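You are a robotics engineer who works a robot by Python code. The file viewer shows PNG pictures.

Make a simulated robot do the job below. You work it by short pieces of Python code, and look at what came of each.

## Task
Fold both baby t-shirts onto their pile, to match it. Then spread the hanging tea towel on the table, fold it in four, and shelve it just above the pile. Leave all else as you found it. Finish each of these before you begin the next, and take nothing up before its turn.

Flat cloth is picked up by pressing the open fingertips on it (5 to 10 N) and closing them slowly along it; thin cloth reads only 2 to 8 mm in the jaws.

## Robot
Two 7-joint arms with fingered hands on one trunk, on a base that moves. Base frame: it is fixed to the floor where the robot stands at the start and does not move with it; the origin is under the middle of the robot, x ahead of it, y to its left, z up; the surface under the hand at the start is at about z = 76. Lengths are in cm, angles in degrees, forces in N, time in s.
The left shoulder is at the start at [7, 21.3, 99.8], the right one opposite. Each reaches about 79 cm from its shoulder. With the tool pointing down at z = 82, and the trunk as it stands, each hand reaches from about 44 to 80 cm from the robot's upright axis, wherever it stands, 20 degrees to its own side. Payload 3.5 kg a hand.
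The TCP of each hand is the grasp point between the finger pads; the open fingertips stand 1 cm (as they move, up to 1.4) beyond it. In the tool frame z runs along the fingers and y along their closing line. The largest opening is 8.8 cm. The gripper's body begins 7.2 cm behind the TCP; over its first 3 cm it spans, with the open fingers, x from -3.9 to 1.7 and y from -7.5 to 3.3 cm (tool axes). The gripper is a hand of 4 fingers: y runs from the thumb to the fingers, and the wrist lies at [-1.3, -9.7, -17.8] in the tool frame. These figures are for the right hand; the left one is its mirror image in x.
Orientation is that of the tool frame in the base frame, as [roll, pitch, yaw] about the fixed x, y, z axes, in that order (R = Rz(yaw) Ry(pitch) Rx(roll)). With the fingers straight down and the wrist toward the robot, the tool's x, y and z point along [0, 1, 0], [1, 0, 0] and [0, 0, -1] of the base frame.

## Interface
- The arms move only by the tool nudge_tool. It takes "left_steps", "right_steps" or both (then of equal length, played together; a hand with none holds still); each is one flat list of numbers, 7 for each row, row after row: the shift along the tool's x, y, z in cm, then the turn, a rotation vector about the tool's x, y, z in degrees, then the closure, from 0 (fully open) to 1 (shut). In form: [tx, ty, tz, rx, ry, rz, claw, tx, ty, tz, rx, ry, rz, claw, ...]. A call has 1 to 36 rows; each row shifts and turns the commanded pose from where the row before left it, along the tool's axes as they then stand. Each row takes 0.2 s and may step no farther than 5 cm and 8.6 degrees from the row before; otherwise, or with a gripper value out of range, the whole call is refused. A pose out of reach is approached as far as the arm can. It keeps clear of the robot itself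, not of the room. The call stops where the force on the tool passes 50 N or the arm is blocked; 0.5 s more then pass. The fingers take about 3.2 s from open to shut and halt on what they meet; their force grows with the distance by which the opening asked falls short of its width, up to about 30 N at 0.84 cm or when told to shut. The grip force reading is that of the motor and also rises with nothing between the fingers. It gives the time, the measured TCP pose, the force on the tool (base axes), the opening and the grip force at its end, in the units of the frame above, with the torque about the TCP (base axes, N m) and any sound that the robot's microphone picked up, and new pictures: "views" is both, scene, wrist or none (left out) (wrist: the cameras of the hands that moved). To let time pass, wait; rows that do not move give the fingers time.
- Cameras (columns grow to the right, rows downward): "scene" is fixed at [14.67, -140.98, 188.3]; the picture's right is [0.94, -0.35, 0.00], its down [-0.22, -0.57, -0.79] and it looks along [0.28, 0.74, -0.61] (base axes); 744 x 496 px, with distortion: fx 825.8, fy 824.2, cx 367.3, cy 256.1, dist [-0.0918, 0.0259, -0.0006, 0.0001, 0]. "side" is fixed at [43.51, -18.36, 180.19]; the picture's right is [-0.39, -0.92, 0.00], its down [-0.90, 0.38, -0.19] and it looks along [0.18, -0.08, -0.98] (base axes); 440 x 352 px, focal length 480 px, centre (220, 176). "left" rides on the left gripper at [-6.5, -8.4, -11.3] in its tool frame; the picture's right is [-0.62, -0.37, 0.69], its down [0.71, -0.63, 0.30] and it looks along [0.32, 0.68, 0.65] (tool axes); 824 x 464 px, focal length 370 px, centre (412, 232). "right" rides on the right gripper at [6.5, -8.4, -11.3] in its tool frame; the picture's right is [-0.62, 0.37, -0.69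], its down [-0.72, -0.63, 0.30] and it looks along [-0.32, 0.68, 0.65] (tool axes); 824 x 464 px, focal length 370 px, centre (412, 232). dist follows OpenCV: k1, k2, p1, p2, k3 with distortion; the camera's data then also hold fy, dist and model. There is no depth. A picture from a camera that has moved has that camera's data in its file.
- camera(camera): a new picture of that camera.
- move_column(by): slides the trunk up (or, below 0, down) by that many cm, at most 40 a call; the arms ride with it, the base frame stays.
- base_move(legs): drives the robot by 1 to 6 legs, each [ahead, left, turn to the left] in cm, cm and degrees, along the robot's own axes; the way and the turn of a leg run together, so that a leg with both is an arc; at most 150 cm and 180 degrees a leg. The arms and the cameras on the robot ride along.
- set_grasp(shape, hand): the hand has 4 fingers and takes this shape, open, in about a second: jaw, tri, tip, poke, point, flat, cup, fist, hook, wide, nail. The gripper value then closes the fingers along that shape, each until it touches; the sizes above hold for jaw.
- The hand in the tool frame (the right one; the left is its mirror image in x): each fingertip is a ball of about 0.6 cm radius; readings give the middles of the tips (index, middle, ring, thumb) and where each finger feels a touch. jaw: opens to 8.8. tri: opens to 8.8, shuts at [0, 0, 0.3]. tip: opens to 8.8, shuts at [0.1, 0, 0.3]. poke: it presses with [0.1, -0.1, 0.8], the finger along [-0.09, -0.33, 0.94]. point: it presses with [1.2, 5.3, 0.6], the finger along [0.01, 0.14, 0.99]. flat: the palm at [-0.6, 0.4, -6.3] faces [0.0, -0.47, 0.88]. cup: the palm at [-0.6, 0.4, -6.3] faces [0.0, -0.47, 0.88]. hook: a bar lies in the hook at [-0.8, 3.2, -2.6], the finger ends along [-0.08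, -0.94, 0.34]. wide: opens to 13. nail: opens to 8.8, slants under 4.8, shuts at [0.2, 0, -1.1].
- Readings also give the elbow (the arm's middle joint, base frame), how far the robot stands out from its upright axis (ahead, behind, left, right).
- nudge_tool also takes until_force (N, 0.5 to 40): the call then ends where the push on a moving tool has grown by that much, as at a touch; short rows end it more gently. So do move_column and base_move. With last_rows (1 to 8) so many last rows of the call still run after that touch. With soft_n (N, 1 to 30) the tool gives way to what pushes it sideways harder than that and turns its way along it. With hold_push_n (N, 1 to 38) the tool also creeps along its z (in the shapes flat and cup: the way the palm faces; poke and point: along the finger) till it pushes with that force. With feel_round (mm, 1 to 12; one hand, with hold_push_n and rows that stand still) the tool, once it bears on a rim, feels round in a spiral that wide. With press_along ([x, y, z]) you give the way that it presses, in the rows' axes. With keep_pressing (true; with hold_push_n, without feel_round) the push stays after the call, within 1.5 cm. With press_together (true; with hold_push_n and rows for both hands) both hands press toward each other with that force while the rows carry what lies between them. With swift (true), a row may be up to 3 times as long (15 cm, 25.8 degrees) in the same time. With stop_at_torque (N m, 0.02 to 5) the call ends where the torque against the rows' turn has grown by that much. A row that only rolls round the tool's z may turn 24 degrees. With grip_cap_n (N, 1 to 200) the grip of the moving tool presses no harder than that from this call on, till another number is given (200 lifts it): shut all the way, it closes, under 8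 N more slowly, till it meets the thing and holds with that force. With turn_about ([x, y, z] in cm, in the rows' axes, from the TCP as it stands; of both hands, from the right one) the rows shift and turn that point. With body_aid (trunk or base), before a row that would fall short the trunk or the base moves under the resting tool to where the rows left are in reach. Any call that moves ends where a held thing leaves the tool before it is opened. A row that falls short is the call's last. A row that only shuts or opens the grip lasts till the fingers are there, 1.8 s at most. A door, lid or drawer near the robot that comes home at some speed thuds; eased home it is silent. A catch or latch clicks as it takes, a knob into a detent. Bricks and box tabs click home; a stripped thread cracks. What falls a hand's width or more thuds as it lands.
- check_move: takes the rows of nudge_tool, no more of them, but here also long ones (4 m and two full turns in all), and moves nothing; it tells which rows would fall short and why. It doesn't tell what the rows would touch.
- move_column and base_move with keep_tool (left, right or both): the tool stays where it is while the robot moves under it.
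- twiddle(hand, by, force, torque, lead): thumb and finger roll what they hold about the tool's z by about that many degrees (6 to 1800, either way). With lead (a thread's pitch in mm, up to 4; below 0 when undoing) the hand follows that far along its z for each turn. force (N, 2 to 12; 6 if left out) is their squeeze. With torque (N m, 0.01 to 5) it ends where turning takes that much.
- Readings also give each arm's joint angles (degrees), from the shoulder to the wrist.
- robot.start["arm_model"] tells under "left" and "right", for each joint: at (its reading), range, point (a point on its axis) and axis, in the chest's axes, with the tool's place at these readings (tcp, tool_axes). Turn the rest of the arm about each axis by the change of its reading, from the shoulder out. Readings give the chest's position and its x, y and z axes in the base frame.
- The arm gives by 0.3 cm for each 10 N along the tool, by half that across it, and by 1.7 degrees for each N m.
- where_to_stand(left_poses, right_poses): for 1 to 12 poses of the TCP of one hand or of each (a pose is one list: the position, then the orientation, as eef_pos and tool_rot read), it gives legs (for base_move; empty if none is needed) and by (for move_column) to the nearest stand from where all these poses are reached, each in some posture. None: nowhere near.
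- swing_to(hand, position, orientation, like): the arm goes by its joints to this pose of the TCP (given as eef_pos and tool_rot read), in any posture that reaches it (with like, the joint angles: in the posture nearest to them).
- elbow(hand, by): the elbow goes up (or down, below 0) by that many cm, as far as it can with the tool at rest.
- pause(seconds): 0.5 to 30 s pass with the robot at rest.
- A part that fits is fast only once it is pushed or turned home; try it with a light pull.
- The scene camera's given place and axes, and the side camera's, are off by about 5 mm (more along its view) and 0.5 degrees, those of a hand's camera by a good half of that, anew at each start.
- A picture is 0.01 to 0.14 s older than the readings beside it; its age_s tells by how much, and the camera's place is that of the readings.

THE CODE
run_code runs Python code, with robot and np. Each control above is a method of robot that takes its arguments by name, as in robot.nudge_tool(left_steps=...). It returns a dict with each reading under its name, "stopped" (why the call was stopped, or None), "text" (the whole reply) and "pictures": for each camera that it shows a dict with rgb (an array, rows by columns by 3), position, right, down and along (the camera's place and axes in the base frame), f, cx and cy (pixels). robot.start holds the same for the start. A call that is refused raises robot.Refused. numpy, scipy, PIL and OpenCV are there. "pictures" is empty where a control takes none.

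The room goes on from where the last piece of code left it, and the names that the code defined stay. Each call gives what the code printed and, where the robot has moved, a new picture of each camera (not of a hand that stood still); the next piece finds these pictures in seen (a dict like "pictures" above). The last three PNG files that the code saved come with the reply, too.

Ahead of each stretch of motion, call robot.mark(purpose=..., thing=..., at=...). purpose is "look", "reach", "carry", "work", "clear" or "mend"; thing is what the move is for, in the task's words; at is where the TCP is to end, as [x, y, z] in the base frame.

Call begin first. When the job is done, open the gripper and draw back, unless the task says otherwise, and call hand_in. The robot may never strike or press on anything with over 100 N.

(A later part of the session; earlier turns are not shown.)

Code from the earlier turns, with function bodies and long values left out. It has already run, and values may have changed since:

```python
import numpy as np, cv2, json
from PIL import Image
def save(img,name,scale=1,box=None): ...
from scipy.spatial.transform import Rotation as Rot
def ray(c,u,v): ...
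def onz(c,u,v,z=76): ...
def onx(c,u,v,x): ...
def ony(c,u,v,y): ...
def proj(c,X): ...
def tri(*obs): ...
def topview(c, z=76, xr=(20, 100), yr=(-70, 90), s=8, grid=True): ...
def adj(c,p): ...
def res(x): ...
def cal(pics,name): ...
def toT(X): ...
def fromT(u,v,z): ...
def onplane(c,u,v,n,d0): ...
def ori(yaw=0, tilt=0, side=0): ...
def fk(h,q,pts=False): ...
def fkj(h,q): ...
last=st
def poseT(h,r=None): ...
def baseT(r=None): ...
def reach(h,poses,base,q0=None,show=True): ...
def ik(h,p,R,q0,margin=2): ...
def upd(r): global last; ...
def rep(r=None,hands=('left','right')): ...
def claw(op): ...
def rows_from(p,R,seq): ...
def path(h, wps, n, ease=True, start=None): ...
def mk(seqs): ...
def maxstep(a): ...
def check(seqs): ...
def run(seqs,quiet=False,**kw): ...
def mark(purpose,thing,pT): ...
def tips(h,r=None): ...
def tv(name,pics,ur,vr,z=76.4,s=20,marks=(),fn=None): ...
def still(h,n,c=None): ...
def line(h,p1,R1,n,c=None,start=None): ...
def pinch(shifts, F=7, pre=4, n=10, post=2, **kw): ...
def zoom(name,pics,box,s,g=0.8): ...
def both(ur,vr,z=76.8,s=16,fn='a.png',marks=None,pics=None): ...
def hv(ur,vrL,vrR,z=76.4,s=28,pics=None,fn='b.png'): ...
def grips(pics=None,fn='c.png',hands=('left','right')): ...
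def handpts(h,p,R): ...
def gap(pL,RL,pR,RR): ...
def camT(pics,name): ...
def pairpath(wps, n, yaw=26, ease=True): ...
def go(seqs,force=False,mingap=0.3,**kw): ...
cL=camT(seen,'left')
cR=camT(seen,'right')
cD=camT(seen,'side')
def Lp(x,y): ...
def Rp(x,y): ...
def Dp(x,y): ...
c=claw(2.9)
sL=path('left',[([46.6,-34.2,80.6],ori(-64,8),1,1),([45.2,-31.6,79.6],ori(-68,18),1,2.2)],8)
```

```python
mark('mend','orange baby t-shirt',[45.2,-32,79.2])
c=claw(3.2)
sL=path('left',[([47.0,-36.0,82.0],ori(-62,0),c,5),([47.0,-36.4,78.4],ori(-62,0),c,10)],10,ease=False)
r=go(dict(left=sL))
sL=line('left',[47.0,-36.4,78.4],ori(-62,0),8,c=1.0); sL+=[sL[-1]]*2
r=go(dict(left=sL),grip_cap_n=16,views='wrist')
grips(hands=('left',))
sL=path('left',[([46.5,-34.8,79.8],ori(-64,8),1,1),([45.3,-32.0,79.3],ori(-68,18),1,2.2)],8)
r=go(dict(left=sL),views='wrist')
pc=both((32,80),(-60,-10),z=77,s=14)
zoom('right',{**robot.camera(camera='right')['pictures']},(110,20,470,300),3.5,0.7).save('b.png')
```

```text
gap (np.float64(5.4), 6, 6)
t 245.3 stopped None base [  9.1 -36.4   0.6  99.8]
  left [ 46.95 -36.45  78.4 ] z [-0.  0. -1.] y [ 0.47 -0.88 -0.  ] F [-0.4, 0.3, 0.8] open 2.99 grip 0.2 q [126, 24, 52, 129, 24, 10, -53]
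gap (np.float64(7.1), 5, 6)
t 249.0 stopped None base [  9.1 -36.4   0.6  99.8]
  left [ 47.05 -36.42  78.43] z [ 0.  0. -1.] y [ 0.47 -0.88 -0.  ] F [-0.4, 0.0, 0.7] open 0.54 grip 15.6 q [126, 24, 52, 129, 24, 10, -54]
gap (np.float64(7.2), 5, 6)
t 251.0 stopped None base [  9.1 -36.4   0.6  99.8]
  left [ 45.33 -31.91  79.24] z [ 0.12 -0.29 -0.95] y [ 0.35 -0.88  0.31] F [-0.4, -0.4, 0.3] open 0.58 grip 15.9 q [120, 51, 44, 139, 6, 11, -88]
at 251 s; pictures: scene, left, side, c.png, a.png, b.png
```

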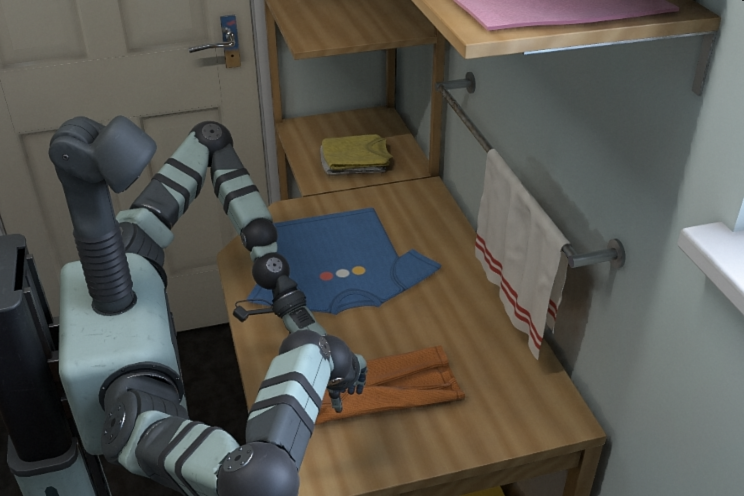

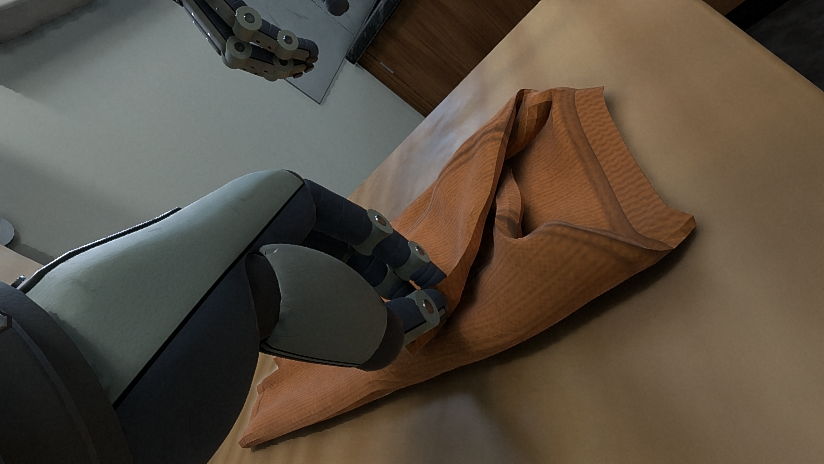

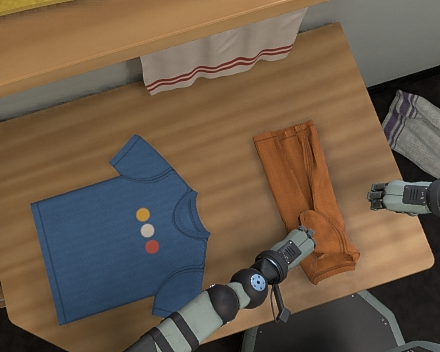

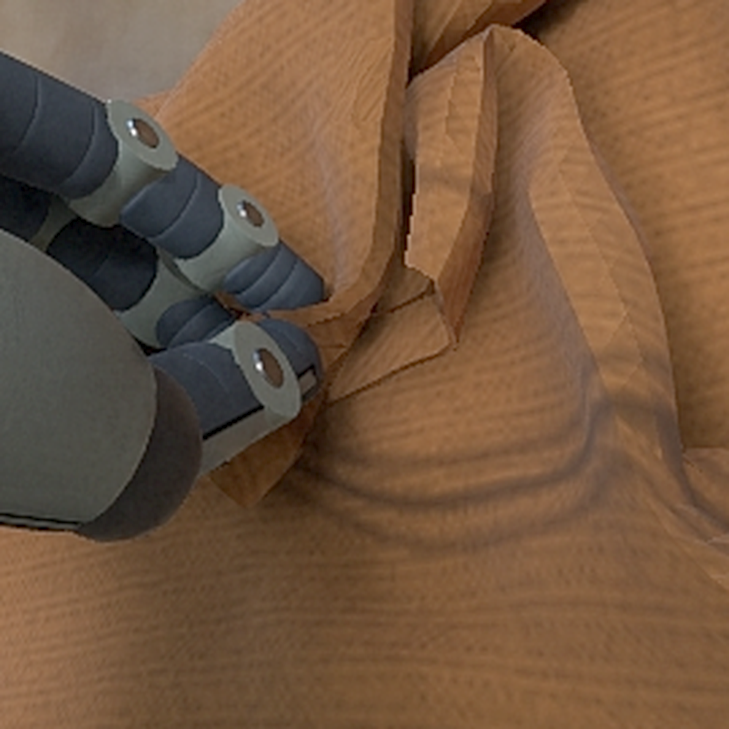

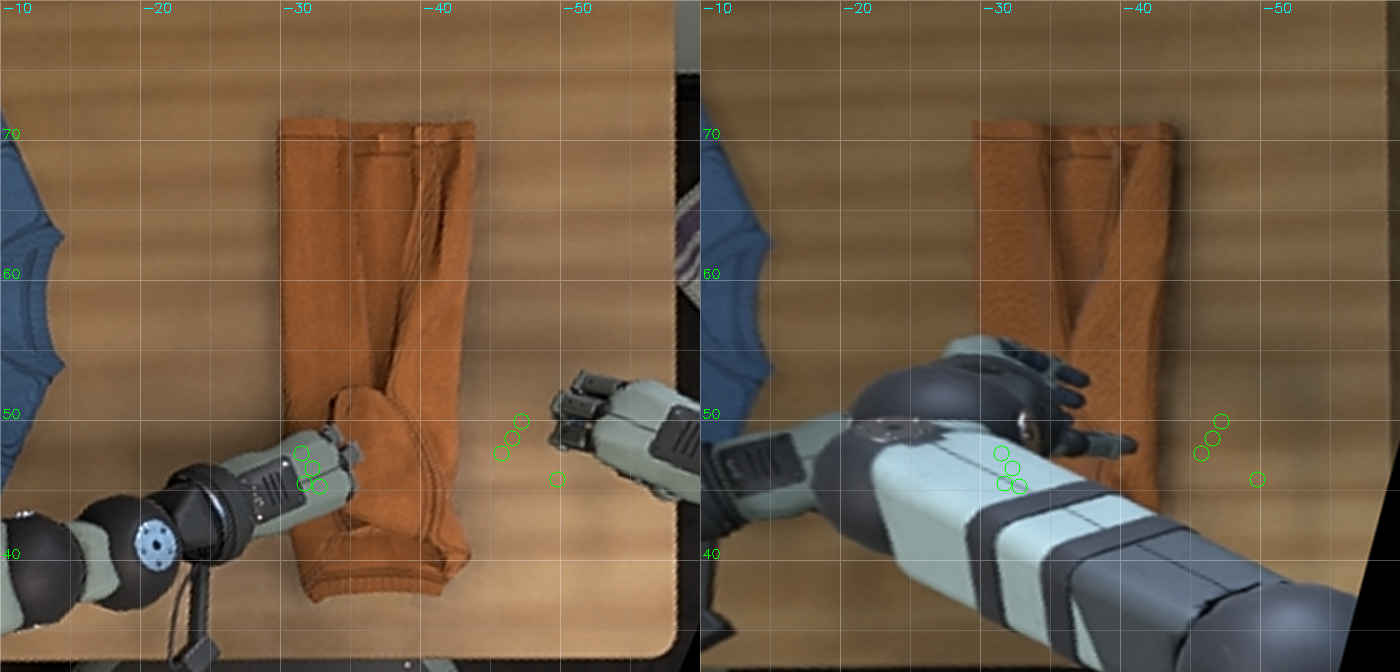

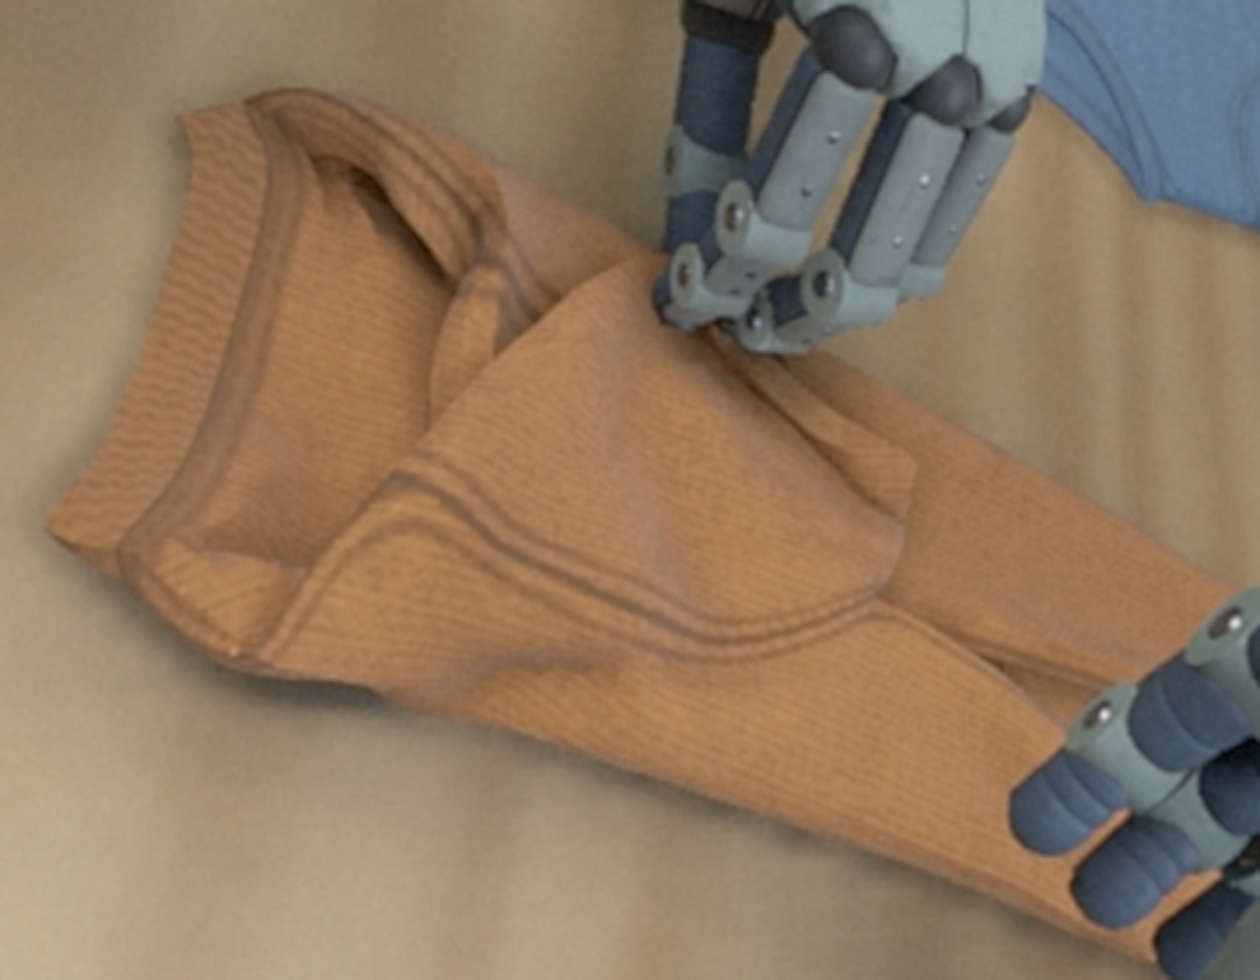

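```python
rep()
P=both((30,78),(-55,-20),z=77.2,s=18)
pl=robot.camera(camera='left')['pictures']; pr=robot.camera(camera='right')['pictures']
Image.fromarray(np.vstack([pl['left']['rgb'],pr['right']['rgb']])).save('b.png')
Image.fromarray(P['scene']['rgb']).resize((1488,992),Image.LANCZOS).save('c.png')
```

```text
t 251.0 stopped None base [  9.1 -36.4   0.6  99.8]
  left [ 45.33 -31.91  79.24] z [ 0.12 -0.29 -0.95] y [ 0.35 -0.88  0.31] F [-0.4, -0.4, 0.3] open 0.58 grip 15.9 q [120, 51, 44, 139, 6, 11, -88]
  right [ 46.87 -47.94  89.06] z [ 0.  0. -1.] y [0.5  0.87 0.  ] F [-0.2, -0.1, -0.1] open 2.88 grip 0.1 q [140, 56, 63, 135, 46, -14, -61]
at 251 s; pictures: a.png, b.png, c.png
```

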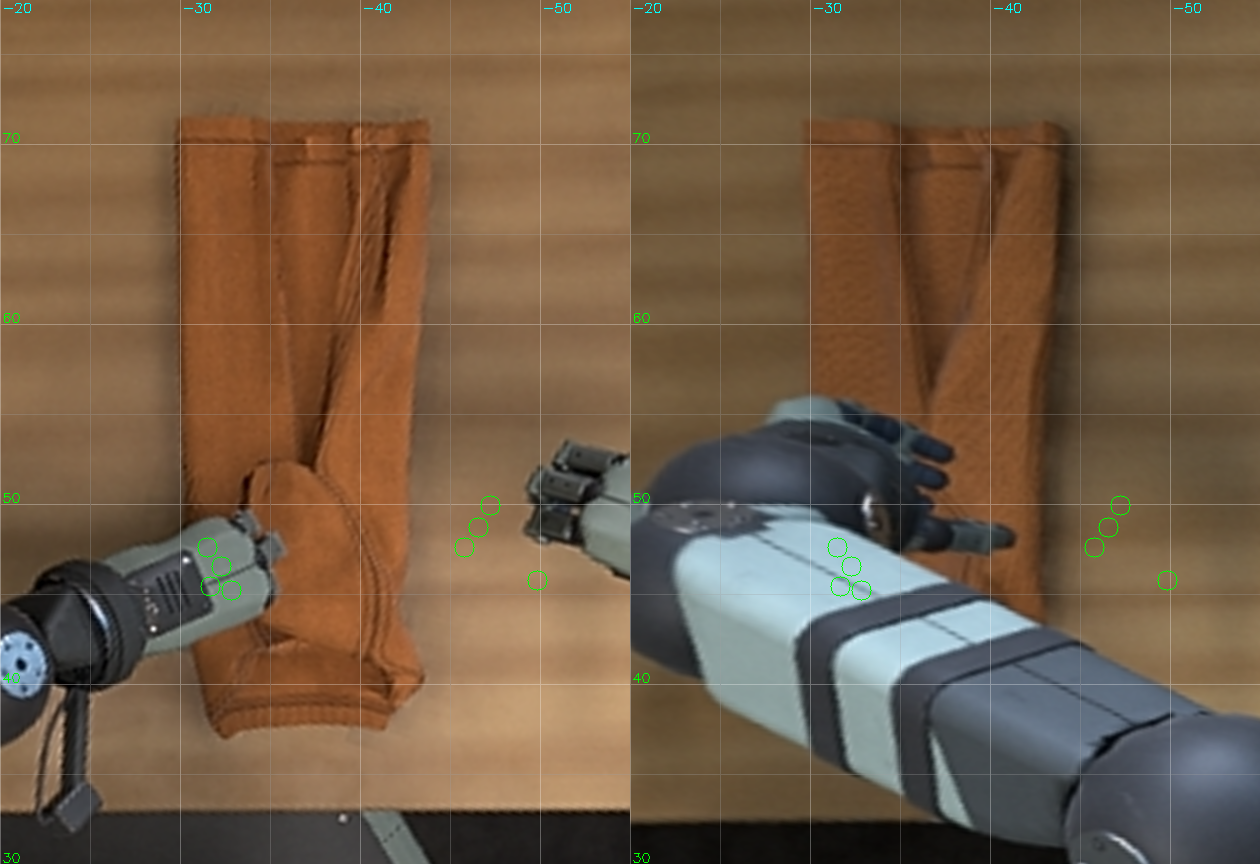

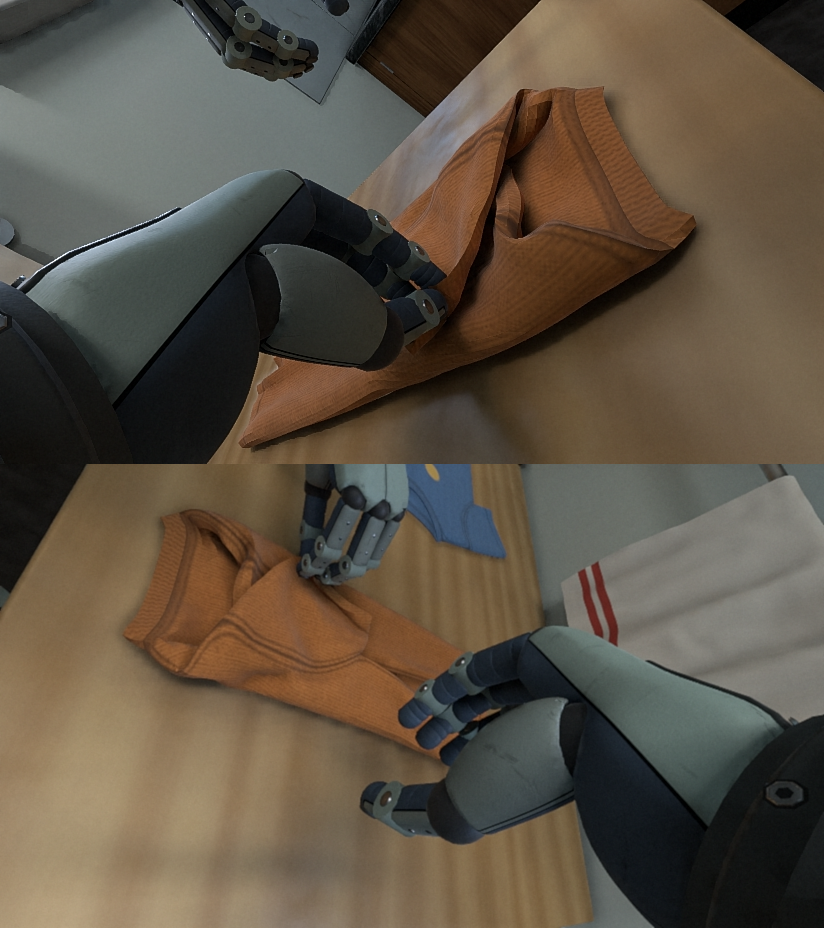

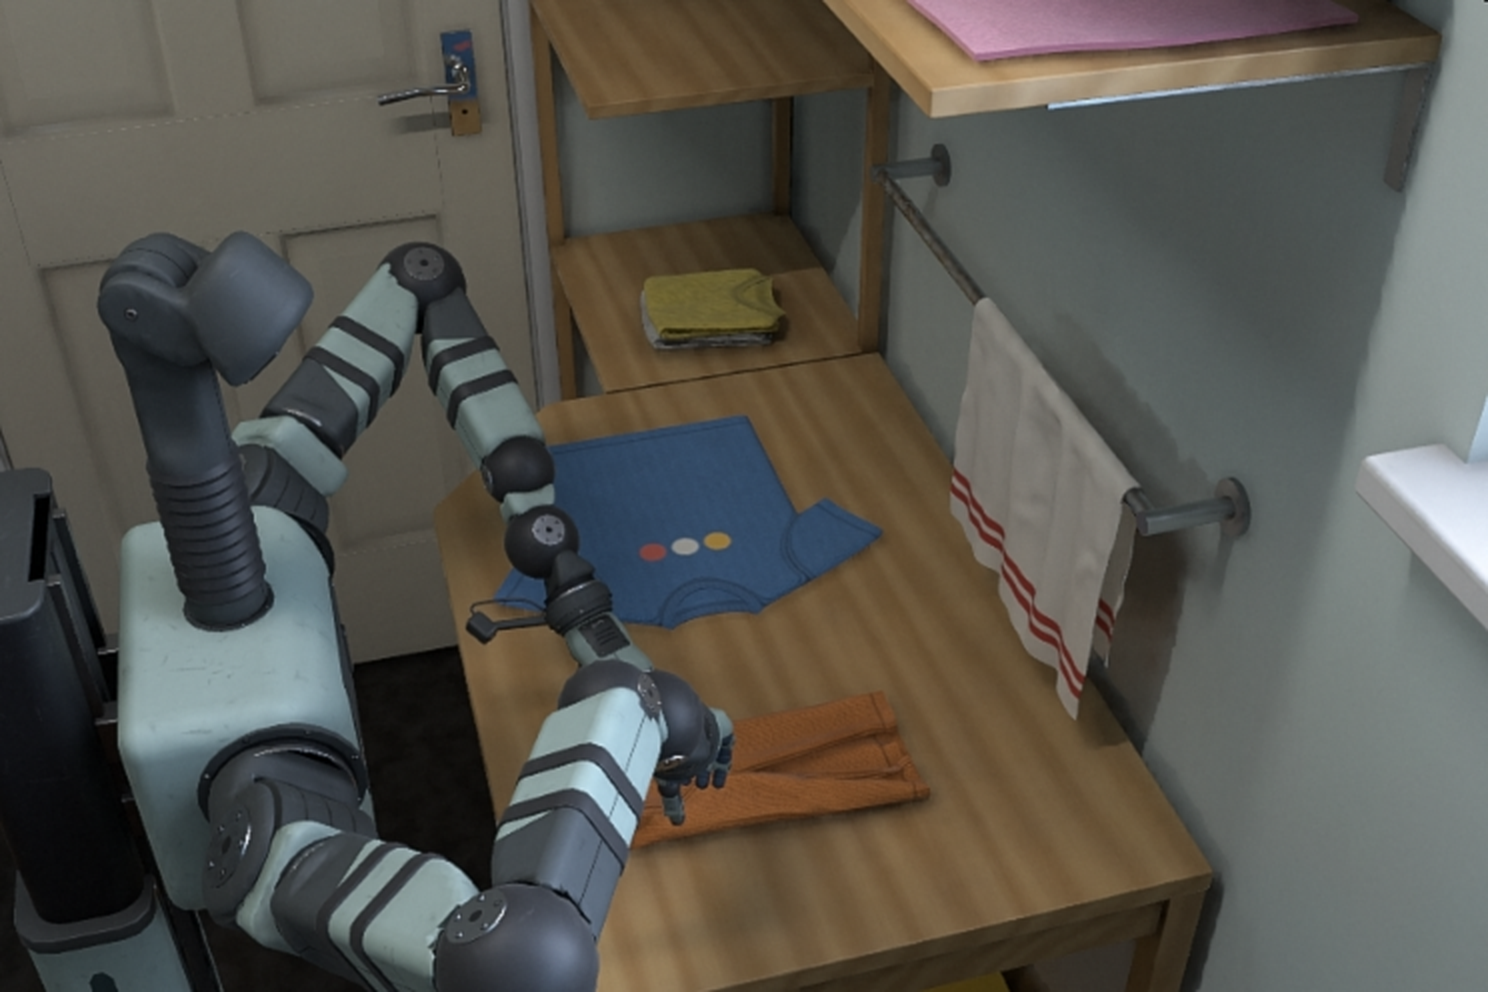

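```python
mark('work','orange t-shirt',(45.8,-34.0,79.3))
go(dict(left=path('left',[((45.6,-33.0,79.8),ori(-68,18),1),((45.8,-34.0,79.4),ori(-68,18),1)],4)),views='wrist')
P=both((30,78),(-55,-20),z=77.2,s=18)
pr=robot.camera(camera='right')['pictures']
Image.fromarray(np.vstack([last['pictures']['left']['rgb'],pr['right']['rgb']])).save('b.png')
```

```text
gap (np.float64(9.1), 6, 6)
t 252.1 stopped None base [  9.1 -36.4   0.6  99.8]
  left [ 45.81 -34.06  79.43] z [ 0.11 -0.29 -0.95] y [ 0.36 -0.88  0.31] F [-0.2, 0.4, -0.2] open 0.58 grip 16.0 q [119, 46, 46, 137, 6, 13, -83]
at 252 s; pictures: scene, left, side, a.png, b.png
```

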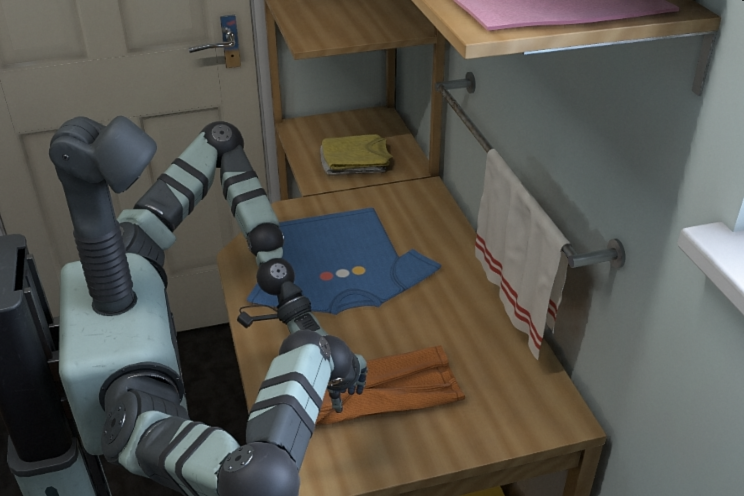

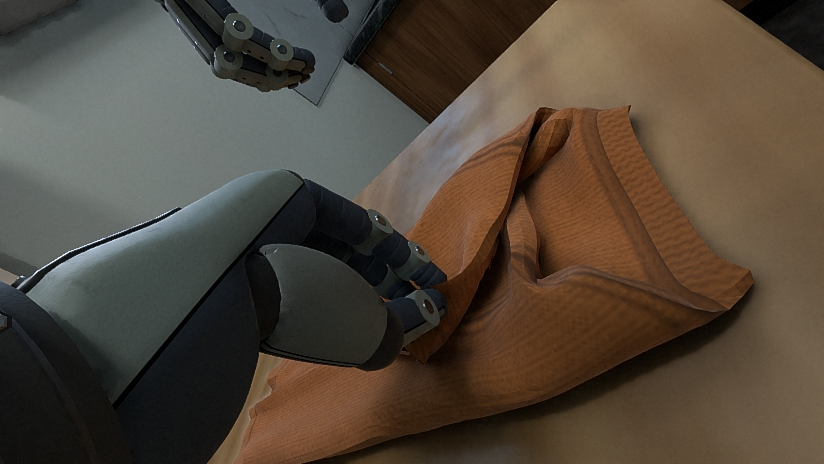

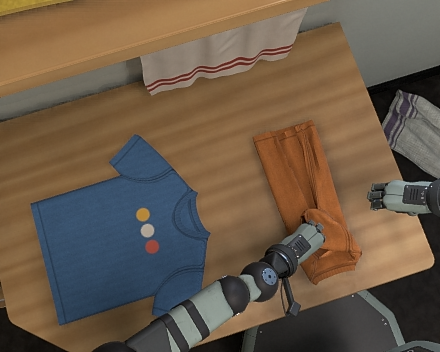

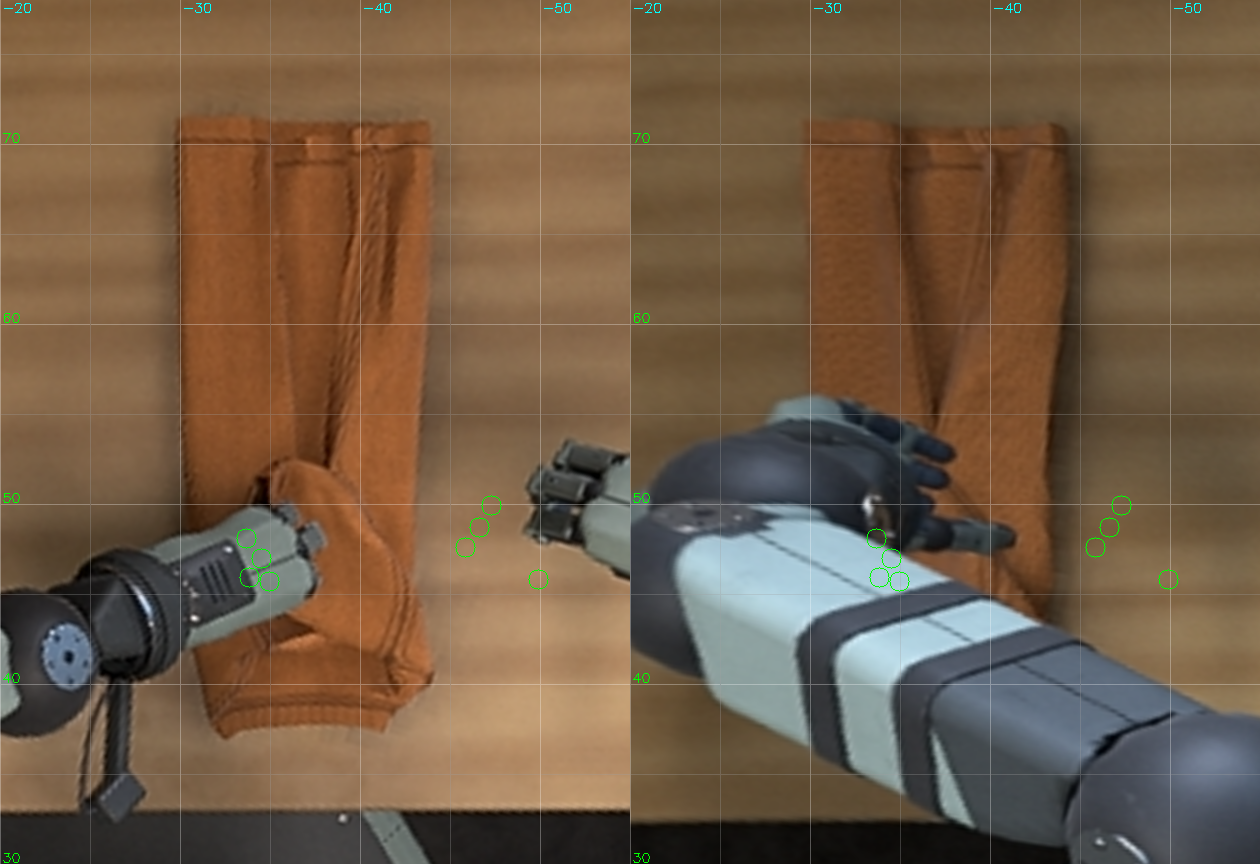

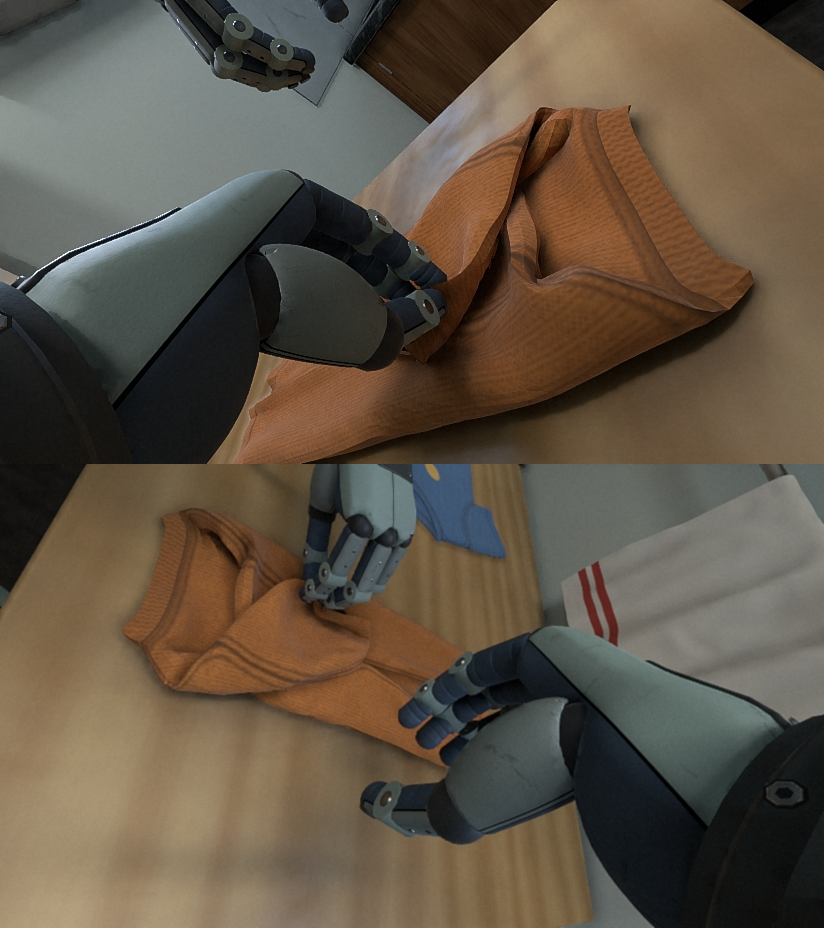

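```python
def Rv(a): return Rot.from_euler('y',-a,degrees=True).as_matrix()   # a>0: fingers swing toward +u
for b in [(9.1,99.8),(9.1,106),(9.1,110),(6,99.8),(6,105)]:
  for yw in (28,36,45):
    out=[]
    for h,s,v in (('left',-1,-32.3),('right',1,-42.5)):
        w1,q=reach(h,[((42,v,85),ori(s*(yw+15),0)),((40.3,v,80),ori(s*yw,0)),((40.3,v,77.5),ori(s*yw,0))],[b[0],-36.4,0.6,b[1]],show=False)
        w1,q=reach(h,[((40.3,v,77.5),ori(s*yw,0))],[b[0],-36.4,0.6,b[1]],q0=q,show=False)
        w2,q2=reach(h,[((45,v,87),ori(s*yw,0)),((54,v,91),Rv(-10)@ori(s*yw,0)),((64,v,88),Rv(-22)@ori(s*yw,0)),((69,v,81),Rv(-30)@ori(s*yw,0))],[b[0],-36.4,0.6,b[1]],q0=q,show=False)
        out+=[round(w1,1),round(w2,1),q.round(0).astype(int).tolist()]
    g0=gap(np.array([40.3,-32.3,78]),ori(-yw,0),np.array([40.3,-42.5,78]),ori(yw,0))
    g1=gap(np.array([69,-32.3,81]),Rv(-30)@ori(-yw,0),np.array([69,-42.5,81]),Rv(-30)@ori(yw,0))
    print(b,yw,out,g0,g1)
print({k:[j['range'] for j in robot.start['arm_model'][k]['joints']] if 'joints' in robot.start['arm_model'][k] else robot.start['arm_model'][k].keys() for k in ('left','right')})
```

```text
(9.1, 99.8) 28 [np.float64(3.0), np.float64(0.0), [106, 17, 85, 142, 82, 21, 7], np.float64(4.2), np.float64(0.7), [103, 25, 87, 142, 82, 18, -1]] (np.float64(2.2), 0, 0) (np.float64(2.2), 0, 0)
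(9.1, 99.8) 36 [np.float64(2.8), np.float64(0.0), [97, 24, 92, 142, 82, 22, -10], np.float64(4.0), np.float64(0.5), [94, 33, 96, 142, 82, 18, -18]] (np.float64(3.3), 6, 6) (np.float64(3.3), 6, 6)
(9.1, 99.8) 45 [np.float64(2.4), np.float64(0.0), [87, 31, 102, 142, 82, 21, -28], np.float64(3.4), np.float64(0.0), [83, 38, 107, 142, 82, 16, -35]] (np.float64(2.4), 6, 6) (np.float64(2.4), 6, 6)
(9.1, 106) 28 [np.float64(1.4), np.float64(0.1), [96, 14, 73, 142, 82, 42, 10], np.float64(2.8), np.float64(1.2), [90, 25, 79, 142, 82, 40, -1]] (np.float64(2.2), 0, 0) (np.float64(2.2), 0, 0)
(9.1, 106) 36 [np.float64(1.3), np.float64(0.0), [84, 25, 86, 142, 82, 43, -13], np.float64(2.5), np.float64(0.9), [76, 35, 94, 142, 82, 39, -25]] (np.float64(3.3), 6, 6) (np.float64(3.3), 6, 6)
(9.1, 106) 45 [np.float64(0.8), np.float64(0.0), [70, 33, 101, 142, 82, 41, -37], np.float64(1.9), np.float64(0.3), [62, 40, 111, 142, 82, 36, -46]] (np.float64(2.4), 6, 6) (np.float64(2.4), 6, 6)
(9.1, 110) 28 [np.float64(0.0), np.float64(0.0), [104, 4, 51, 141, 60, 54, 11], np.float64(0.7), np.float64(0.8), [82, 25, 73, 142, 82, 56, -1]] (np.float64(2.2), 0, 0) (np.float64(2.2), 0, 0)
(9.1, 110) 36 [np.float64(0.0), np.float64(0.0), [92, 23, 63, 140, 58, 54, -21], np.float64(0.4), np.float64(0.5), [60, 37, 99, 142, 82, 55, -34]] (np.float64(3.3), 6, 6) (np.float64(3.3), 6, 6)
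(9.1, 110) 45 [np.float64(0.0), np.float64(0.0), [87, 33, 67, 139, 47, 49, -49], np.float64(0.0), np.float64(0.0), [67, 45, 89, 142, 58, 49, -58]] (np.float64(2.4), 6, 6) (np.float64(2.4), 6, 6)
(6, 99.8) 28 [np.float64(0.9), np.float64(0.3), [102, 22, 86, 142, 82, 28, 1], np.float64(2.1), np.float64(0.0), [99, 30, 89, 142, 82, 24, -6]] (np.float64(2.2), 0, 0) (np.float64(2.2), 0, 0)
(6, 99.8) 36 [np.float64(0.7), np.float64(0.7), [94, 29, 94, 142, 82, 28, -15], np.float64(1.8), np.float64(0.1), [90, 36, 99, 142, 82, 24, -22]] (np.float64(3.3), 6, 6) (np.float64(3.3), 6, 6)
(6, 99.8) 45 [np.float64(0.2), np.float64(1.3), [94, 35, 92, 142, 71, 26, -32], np.float64(1.2), np.float64(0.7), [80, 40, 110, 142, 82, 22, -39]] (np.float64(2.4), 6, 6) (np.float64(2.4), 6, 6)
(6, 105) 28 [np.float64(0.0), np.float64(0.5), [113, 14, 58, 141, 57, 42, 1], np.float64(0.8), np.float64(0.0), [88, 30, 84, 142, 82, 41, -8]] (np.float64(2.2), 0, 0) (np.float64(2.2), 0, 0)
(6, 105) 36 [np.float64(0.0), np.float64(0.9), [109, 23, 60, 141, 51, 41, -20], np.float64(0.5), np.float64(0.3), [76, 37, 98, 142, 82, 40, -28]] (np.float64(3.3), 6, 6) (np.float64(3.3), 6, 6)
(6, 105) 45 [np.float64(0.0), np.float64(1.5), [114, 26, 51, 139, 33, 36, -39], np.float64(0.0), np.float64(0.9), [88, 43, 81, 142, 59, 36, -47]] (np.float64(2.4), 6, 6) (np.float64(2.4), 6, 6)
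{'left': dict_keys(['at', 'range', 'point', 'axis', 'slides', 'tcp', 'tool_axes']), 'right': dict_keys(['at', 'range', 'point', 'axis', 'slides', 'tcp', 'tool_axes'])}
at 252 s; pictures: none, as the robot has not moved
```

```python
for b in [(3,99.8),(2,99.8),(1,99.8),(3,103)]:
  for yw,t in ((30,0),(33,6),(36,8)):
    out=[]
    for h,s,v in (('left',-1,-32.3),('right',1,-42.5)):
        w1,q=reach(h,[((42,v,85),ori(s*(yw+15),0)),((40.3,v,80),ori(s*yw,t)),((40.3,v,77.5),ori(s*yw,t))],[b[0],-36.4,0.6,b[1]],show=False)
        w1,q=reach(h,[((40.3,v,77.5),ori(s*yw,t))],[b[0],-36.4,0.6,b[1]],q0=q,show=False)
        out+=[round(w1,1),q.round(0).astype(int).tolist()]
    print(b,yw,t,out)
mark('clear','orange t-shirt',(47.5,-30.5,86))
c=claw(2.9)
go(dict(left=path('left',[((45.8,-34.0,79.4),ori(-68,18),claw(1.6),2),((45.4,-32.6,79.7),ori(-68,12),c,5),((45.3,-31.0,81.8),ori(-64,6),c,7),((47.0,-30.5,86),ori(-52,3),c,10)],10,ease=False)),views='wrist')
P=both((30,78),(-55,-20),z=77.2,s=18)
pr=robot.camera(camera='right')['pictures']
Image.fromarray(np.vstack([last['pictures']['left']['rgb'],pr['right']['rgb']])).save('b.png')
```

```text
(3, 99.8) 30 0 [np.float64(0.0), [124, 20, 58, 138, 48, 28, -10], np.float64(0.0), [120, 30, 61, 142, 53, 29, -14]]
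(3, 99.8) 33 6 [np.float64(0.0), [114, 28, 66, 142, 54, 37, -17], np.float64(1.0), [83, 39, 102, 142, 82, 35, -26]]
(3, 99.8) 36 8 [np.float64(0.1), [96, 35, 86, 142, 67, 39, -26], np.float64(1.2), [74, 42, 112, 142, 82, 35, -35]]
(2, 99.8) 30 0 [np.float64(0.0), [124, 21, 58, 136, 48, 27, -13], np.float64(0.0), [122, 30, 59, 139, 50, 28, -17]]
(2, 99.8) 33 6 [np.float64(0.0), [121, 25, 57, 140, 44, 36, -20], np.float64(0.2), [94, 41, 89, 142, 71, 36, -27]]
(2, 99.8) 36 8 [np.float64(0.0), [120, 29, 56, 140, 39, 38, -28], np.float64(0.3), [78, 43, 107, 142, 77, 37, -36]]
(1, 99.8) 30 0 [np.float64(0.0), [123, 22, 58, 134, 47, 26, -16], np.float64(0.0), [121, 31, 59, 137, 50, 27, -20]]
(1, 99.8) 33 6 [np.float64(0.0), [120, 26, 57, 138, 43, 35, -23], np.float64(0.0), [117, 36, 60, 140, 46, 35, -28]]
(1, 99.8) 36 8 [np.float64(0.0), [119, 30, 56, 138, 39, 36, -31], np.float64(0.0), [114, 41, 62, 141, 43, 36, -37]]
(3, 103) 30 0 [np.float64(0.0), [119, 18, 54, 137, 46, 34, -12], np.float64(0.0), [117, 27, 56, 140, 48, 35, -18]]
(3, 103) 33 6 [np.float64(0.0), [117, 23, 52, 140, 40, 43, -22], np.float64(0.1), [86, 41, 88, 142, 69, 44, -30]]
(3, 103) 36 8 [np.float64(0.0), [114, 28, 53, 140, 36, 45, -32], np.float64(0.3), [68, 44, 107, 142, 74, 45, -43]]
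gap (np.float64(9.1), 6, 6)
t 254.6 stopped None base [  9.1 -36.4   0.6  99.8]
  left [ 47.   -30.48  86.02] z [ 0.03 -0.04 -1.  ] y [ 0.62 -0.78  0.05] F [-0.7, -0.3, -0.1] open 2.88 grip 0.0 q [143, 38, 51, 138, 30, 3, -45]
at 255 s; pictures: scene, left, side, a.png, b.png
```

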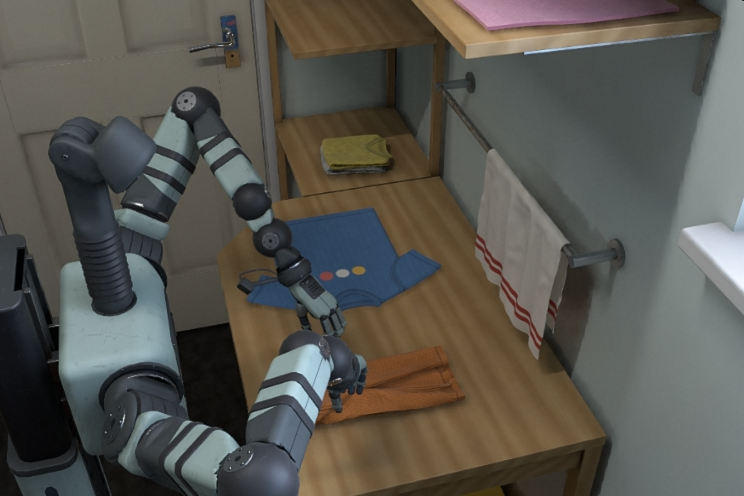

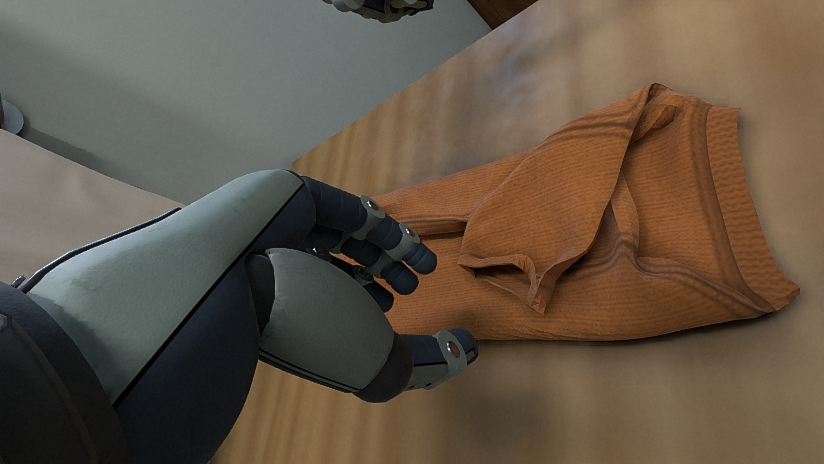

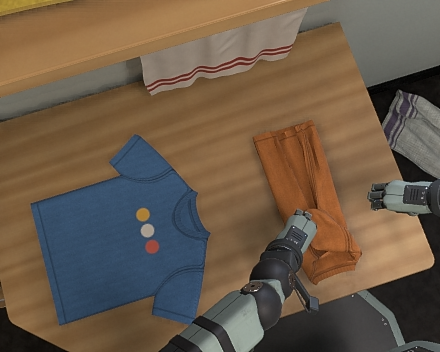

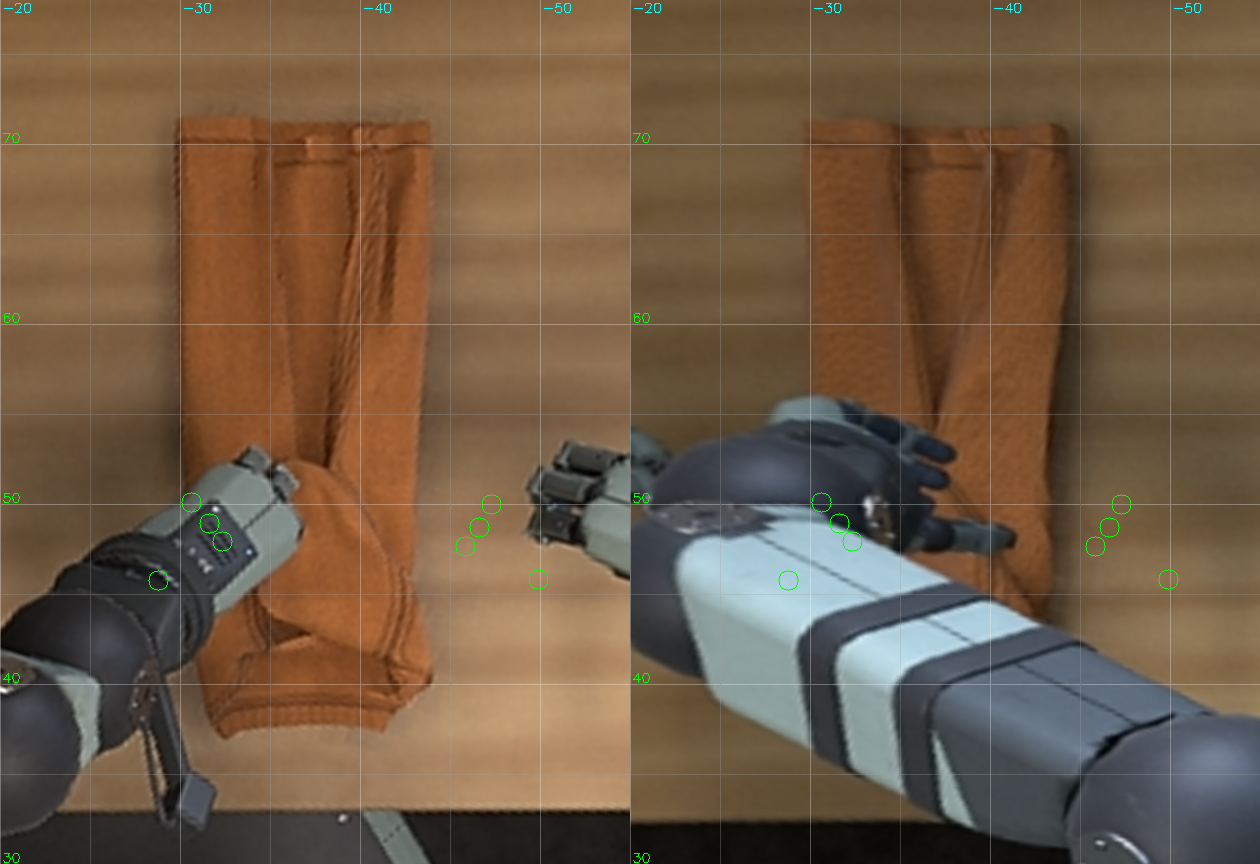

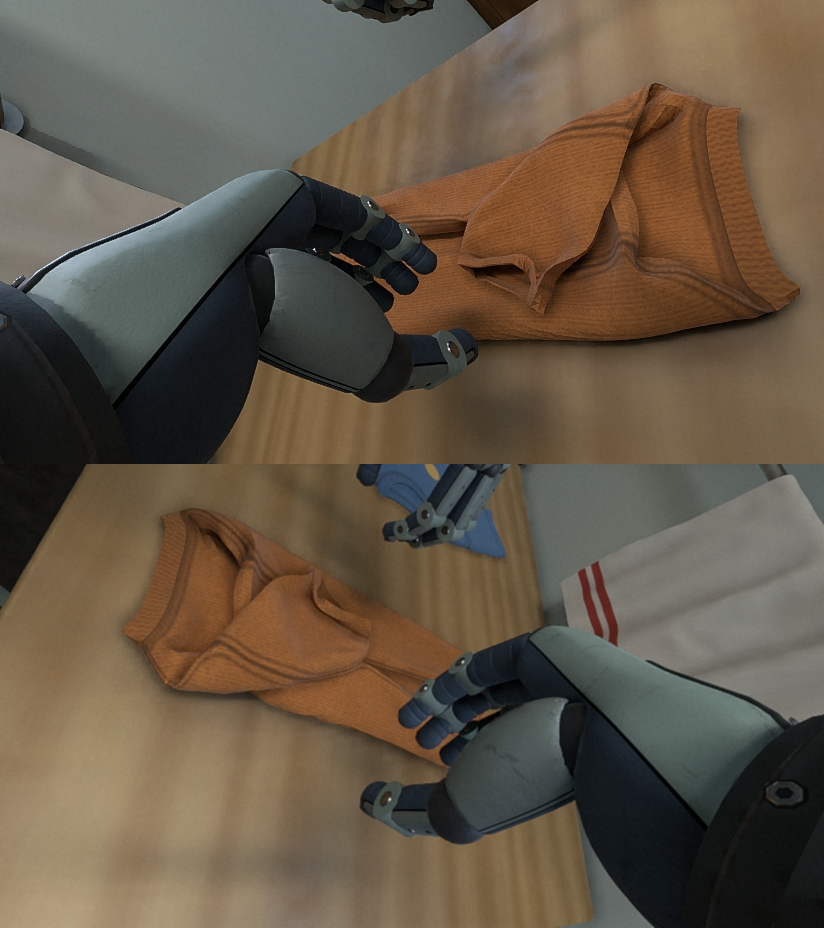

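```python
pl=last['pictures']
Image.fromarray(np.hstack([tv('left',pl,(33,55),(-48,-26),77.0,28),tv('right',pr,(33,55),(-48,-26),77.0,28)])).save('a.png')
mark('reach','orange t-shirt',(39,-30.5,86))
upd(robot.base_move(legs=[[-8,0,0]])); rep()
pl=robot.camera(camera='left')['pictures']; pr=robot.camera(camera='right')['pictures']
Image.fromarray(np.hstack([tv('left',pl,(33,55),(-48,-26),77.0,28),tv('right',pr,(33,55),(-48,-26),77.0,28)])).save('c.png')
Image.fromarray(np.vstack([pl['left']['rgb'],pr['right']['rgb']])).save('b.png')
```

```text
t 256.0 stopped None base [  0.8 -37.1   0.7  99.8]
  left [ 38.79 -30.58  86.11] z [ 0.03 -0.04 -1.  ] y [ 0.62 -0.79  0.05] F [-0.5, 0.0, 0.1] open 2.88 grip 0.0 q [143, 38, 51, 138, 30, 3, -45]
  right [ 38.7  -48.09  89.12] z [ 0. -0. -1.] y [0.5  0.87 0.  ] F [-0.5, -0.3, -0.2] open 2.88 grip 0.1 q [140, 56, 63, 135, 46, -14, -61]
at 256 s; pictures: scene, right, left, side, a.png, c.png, b.png
```

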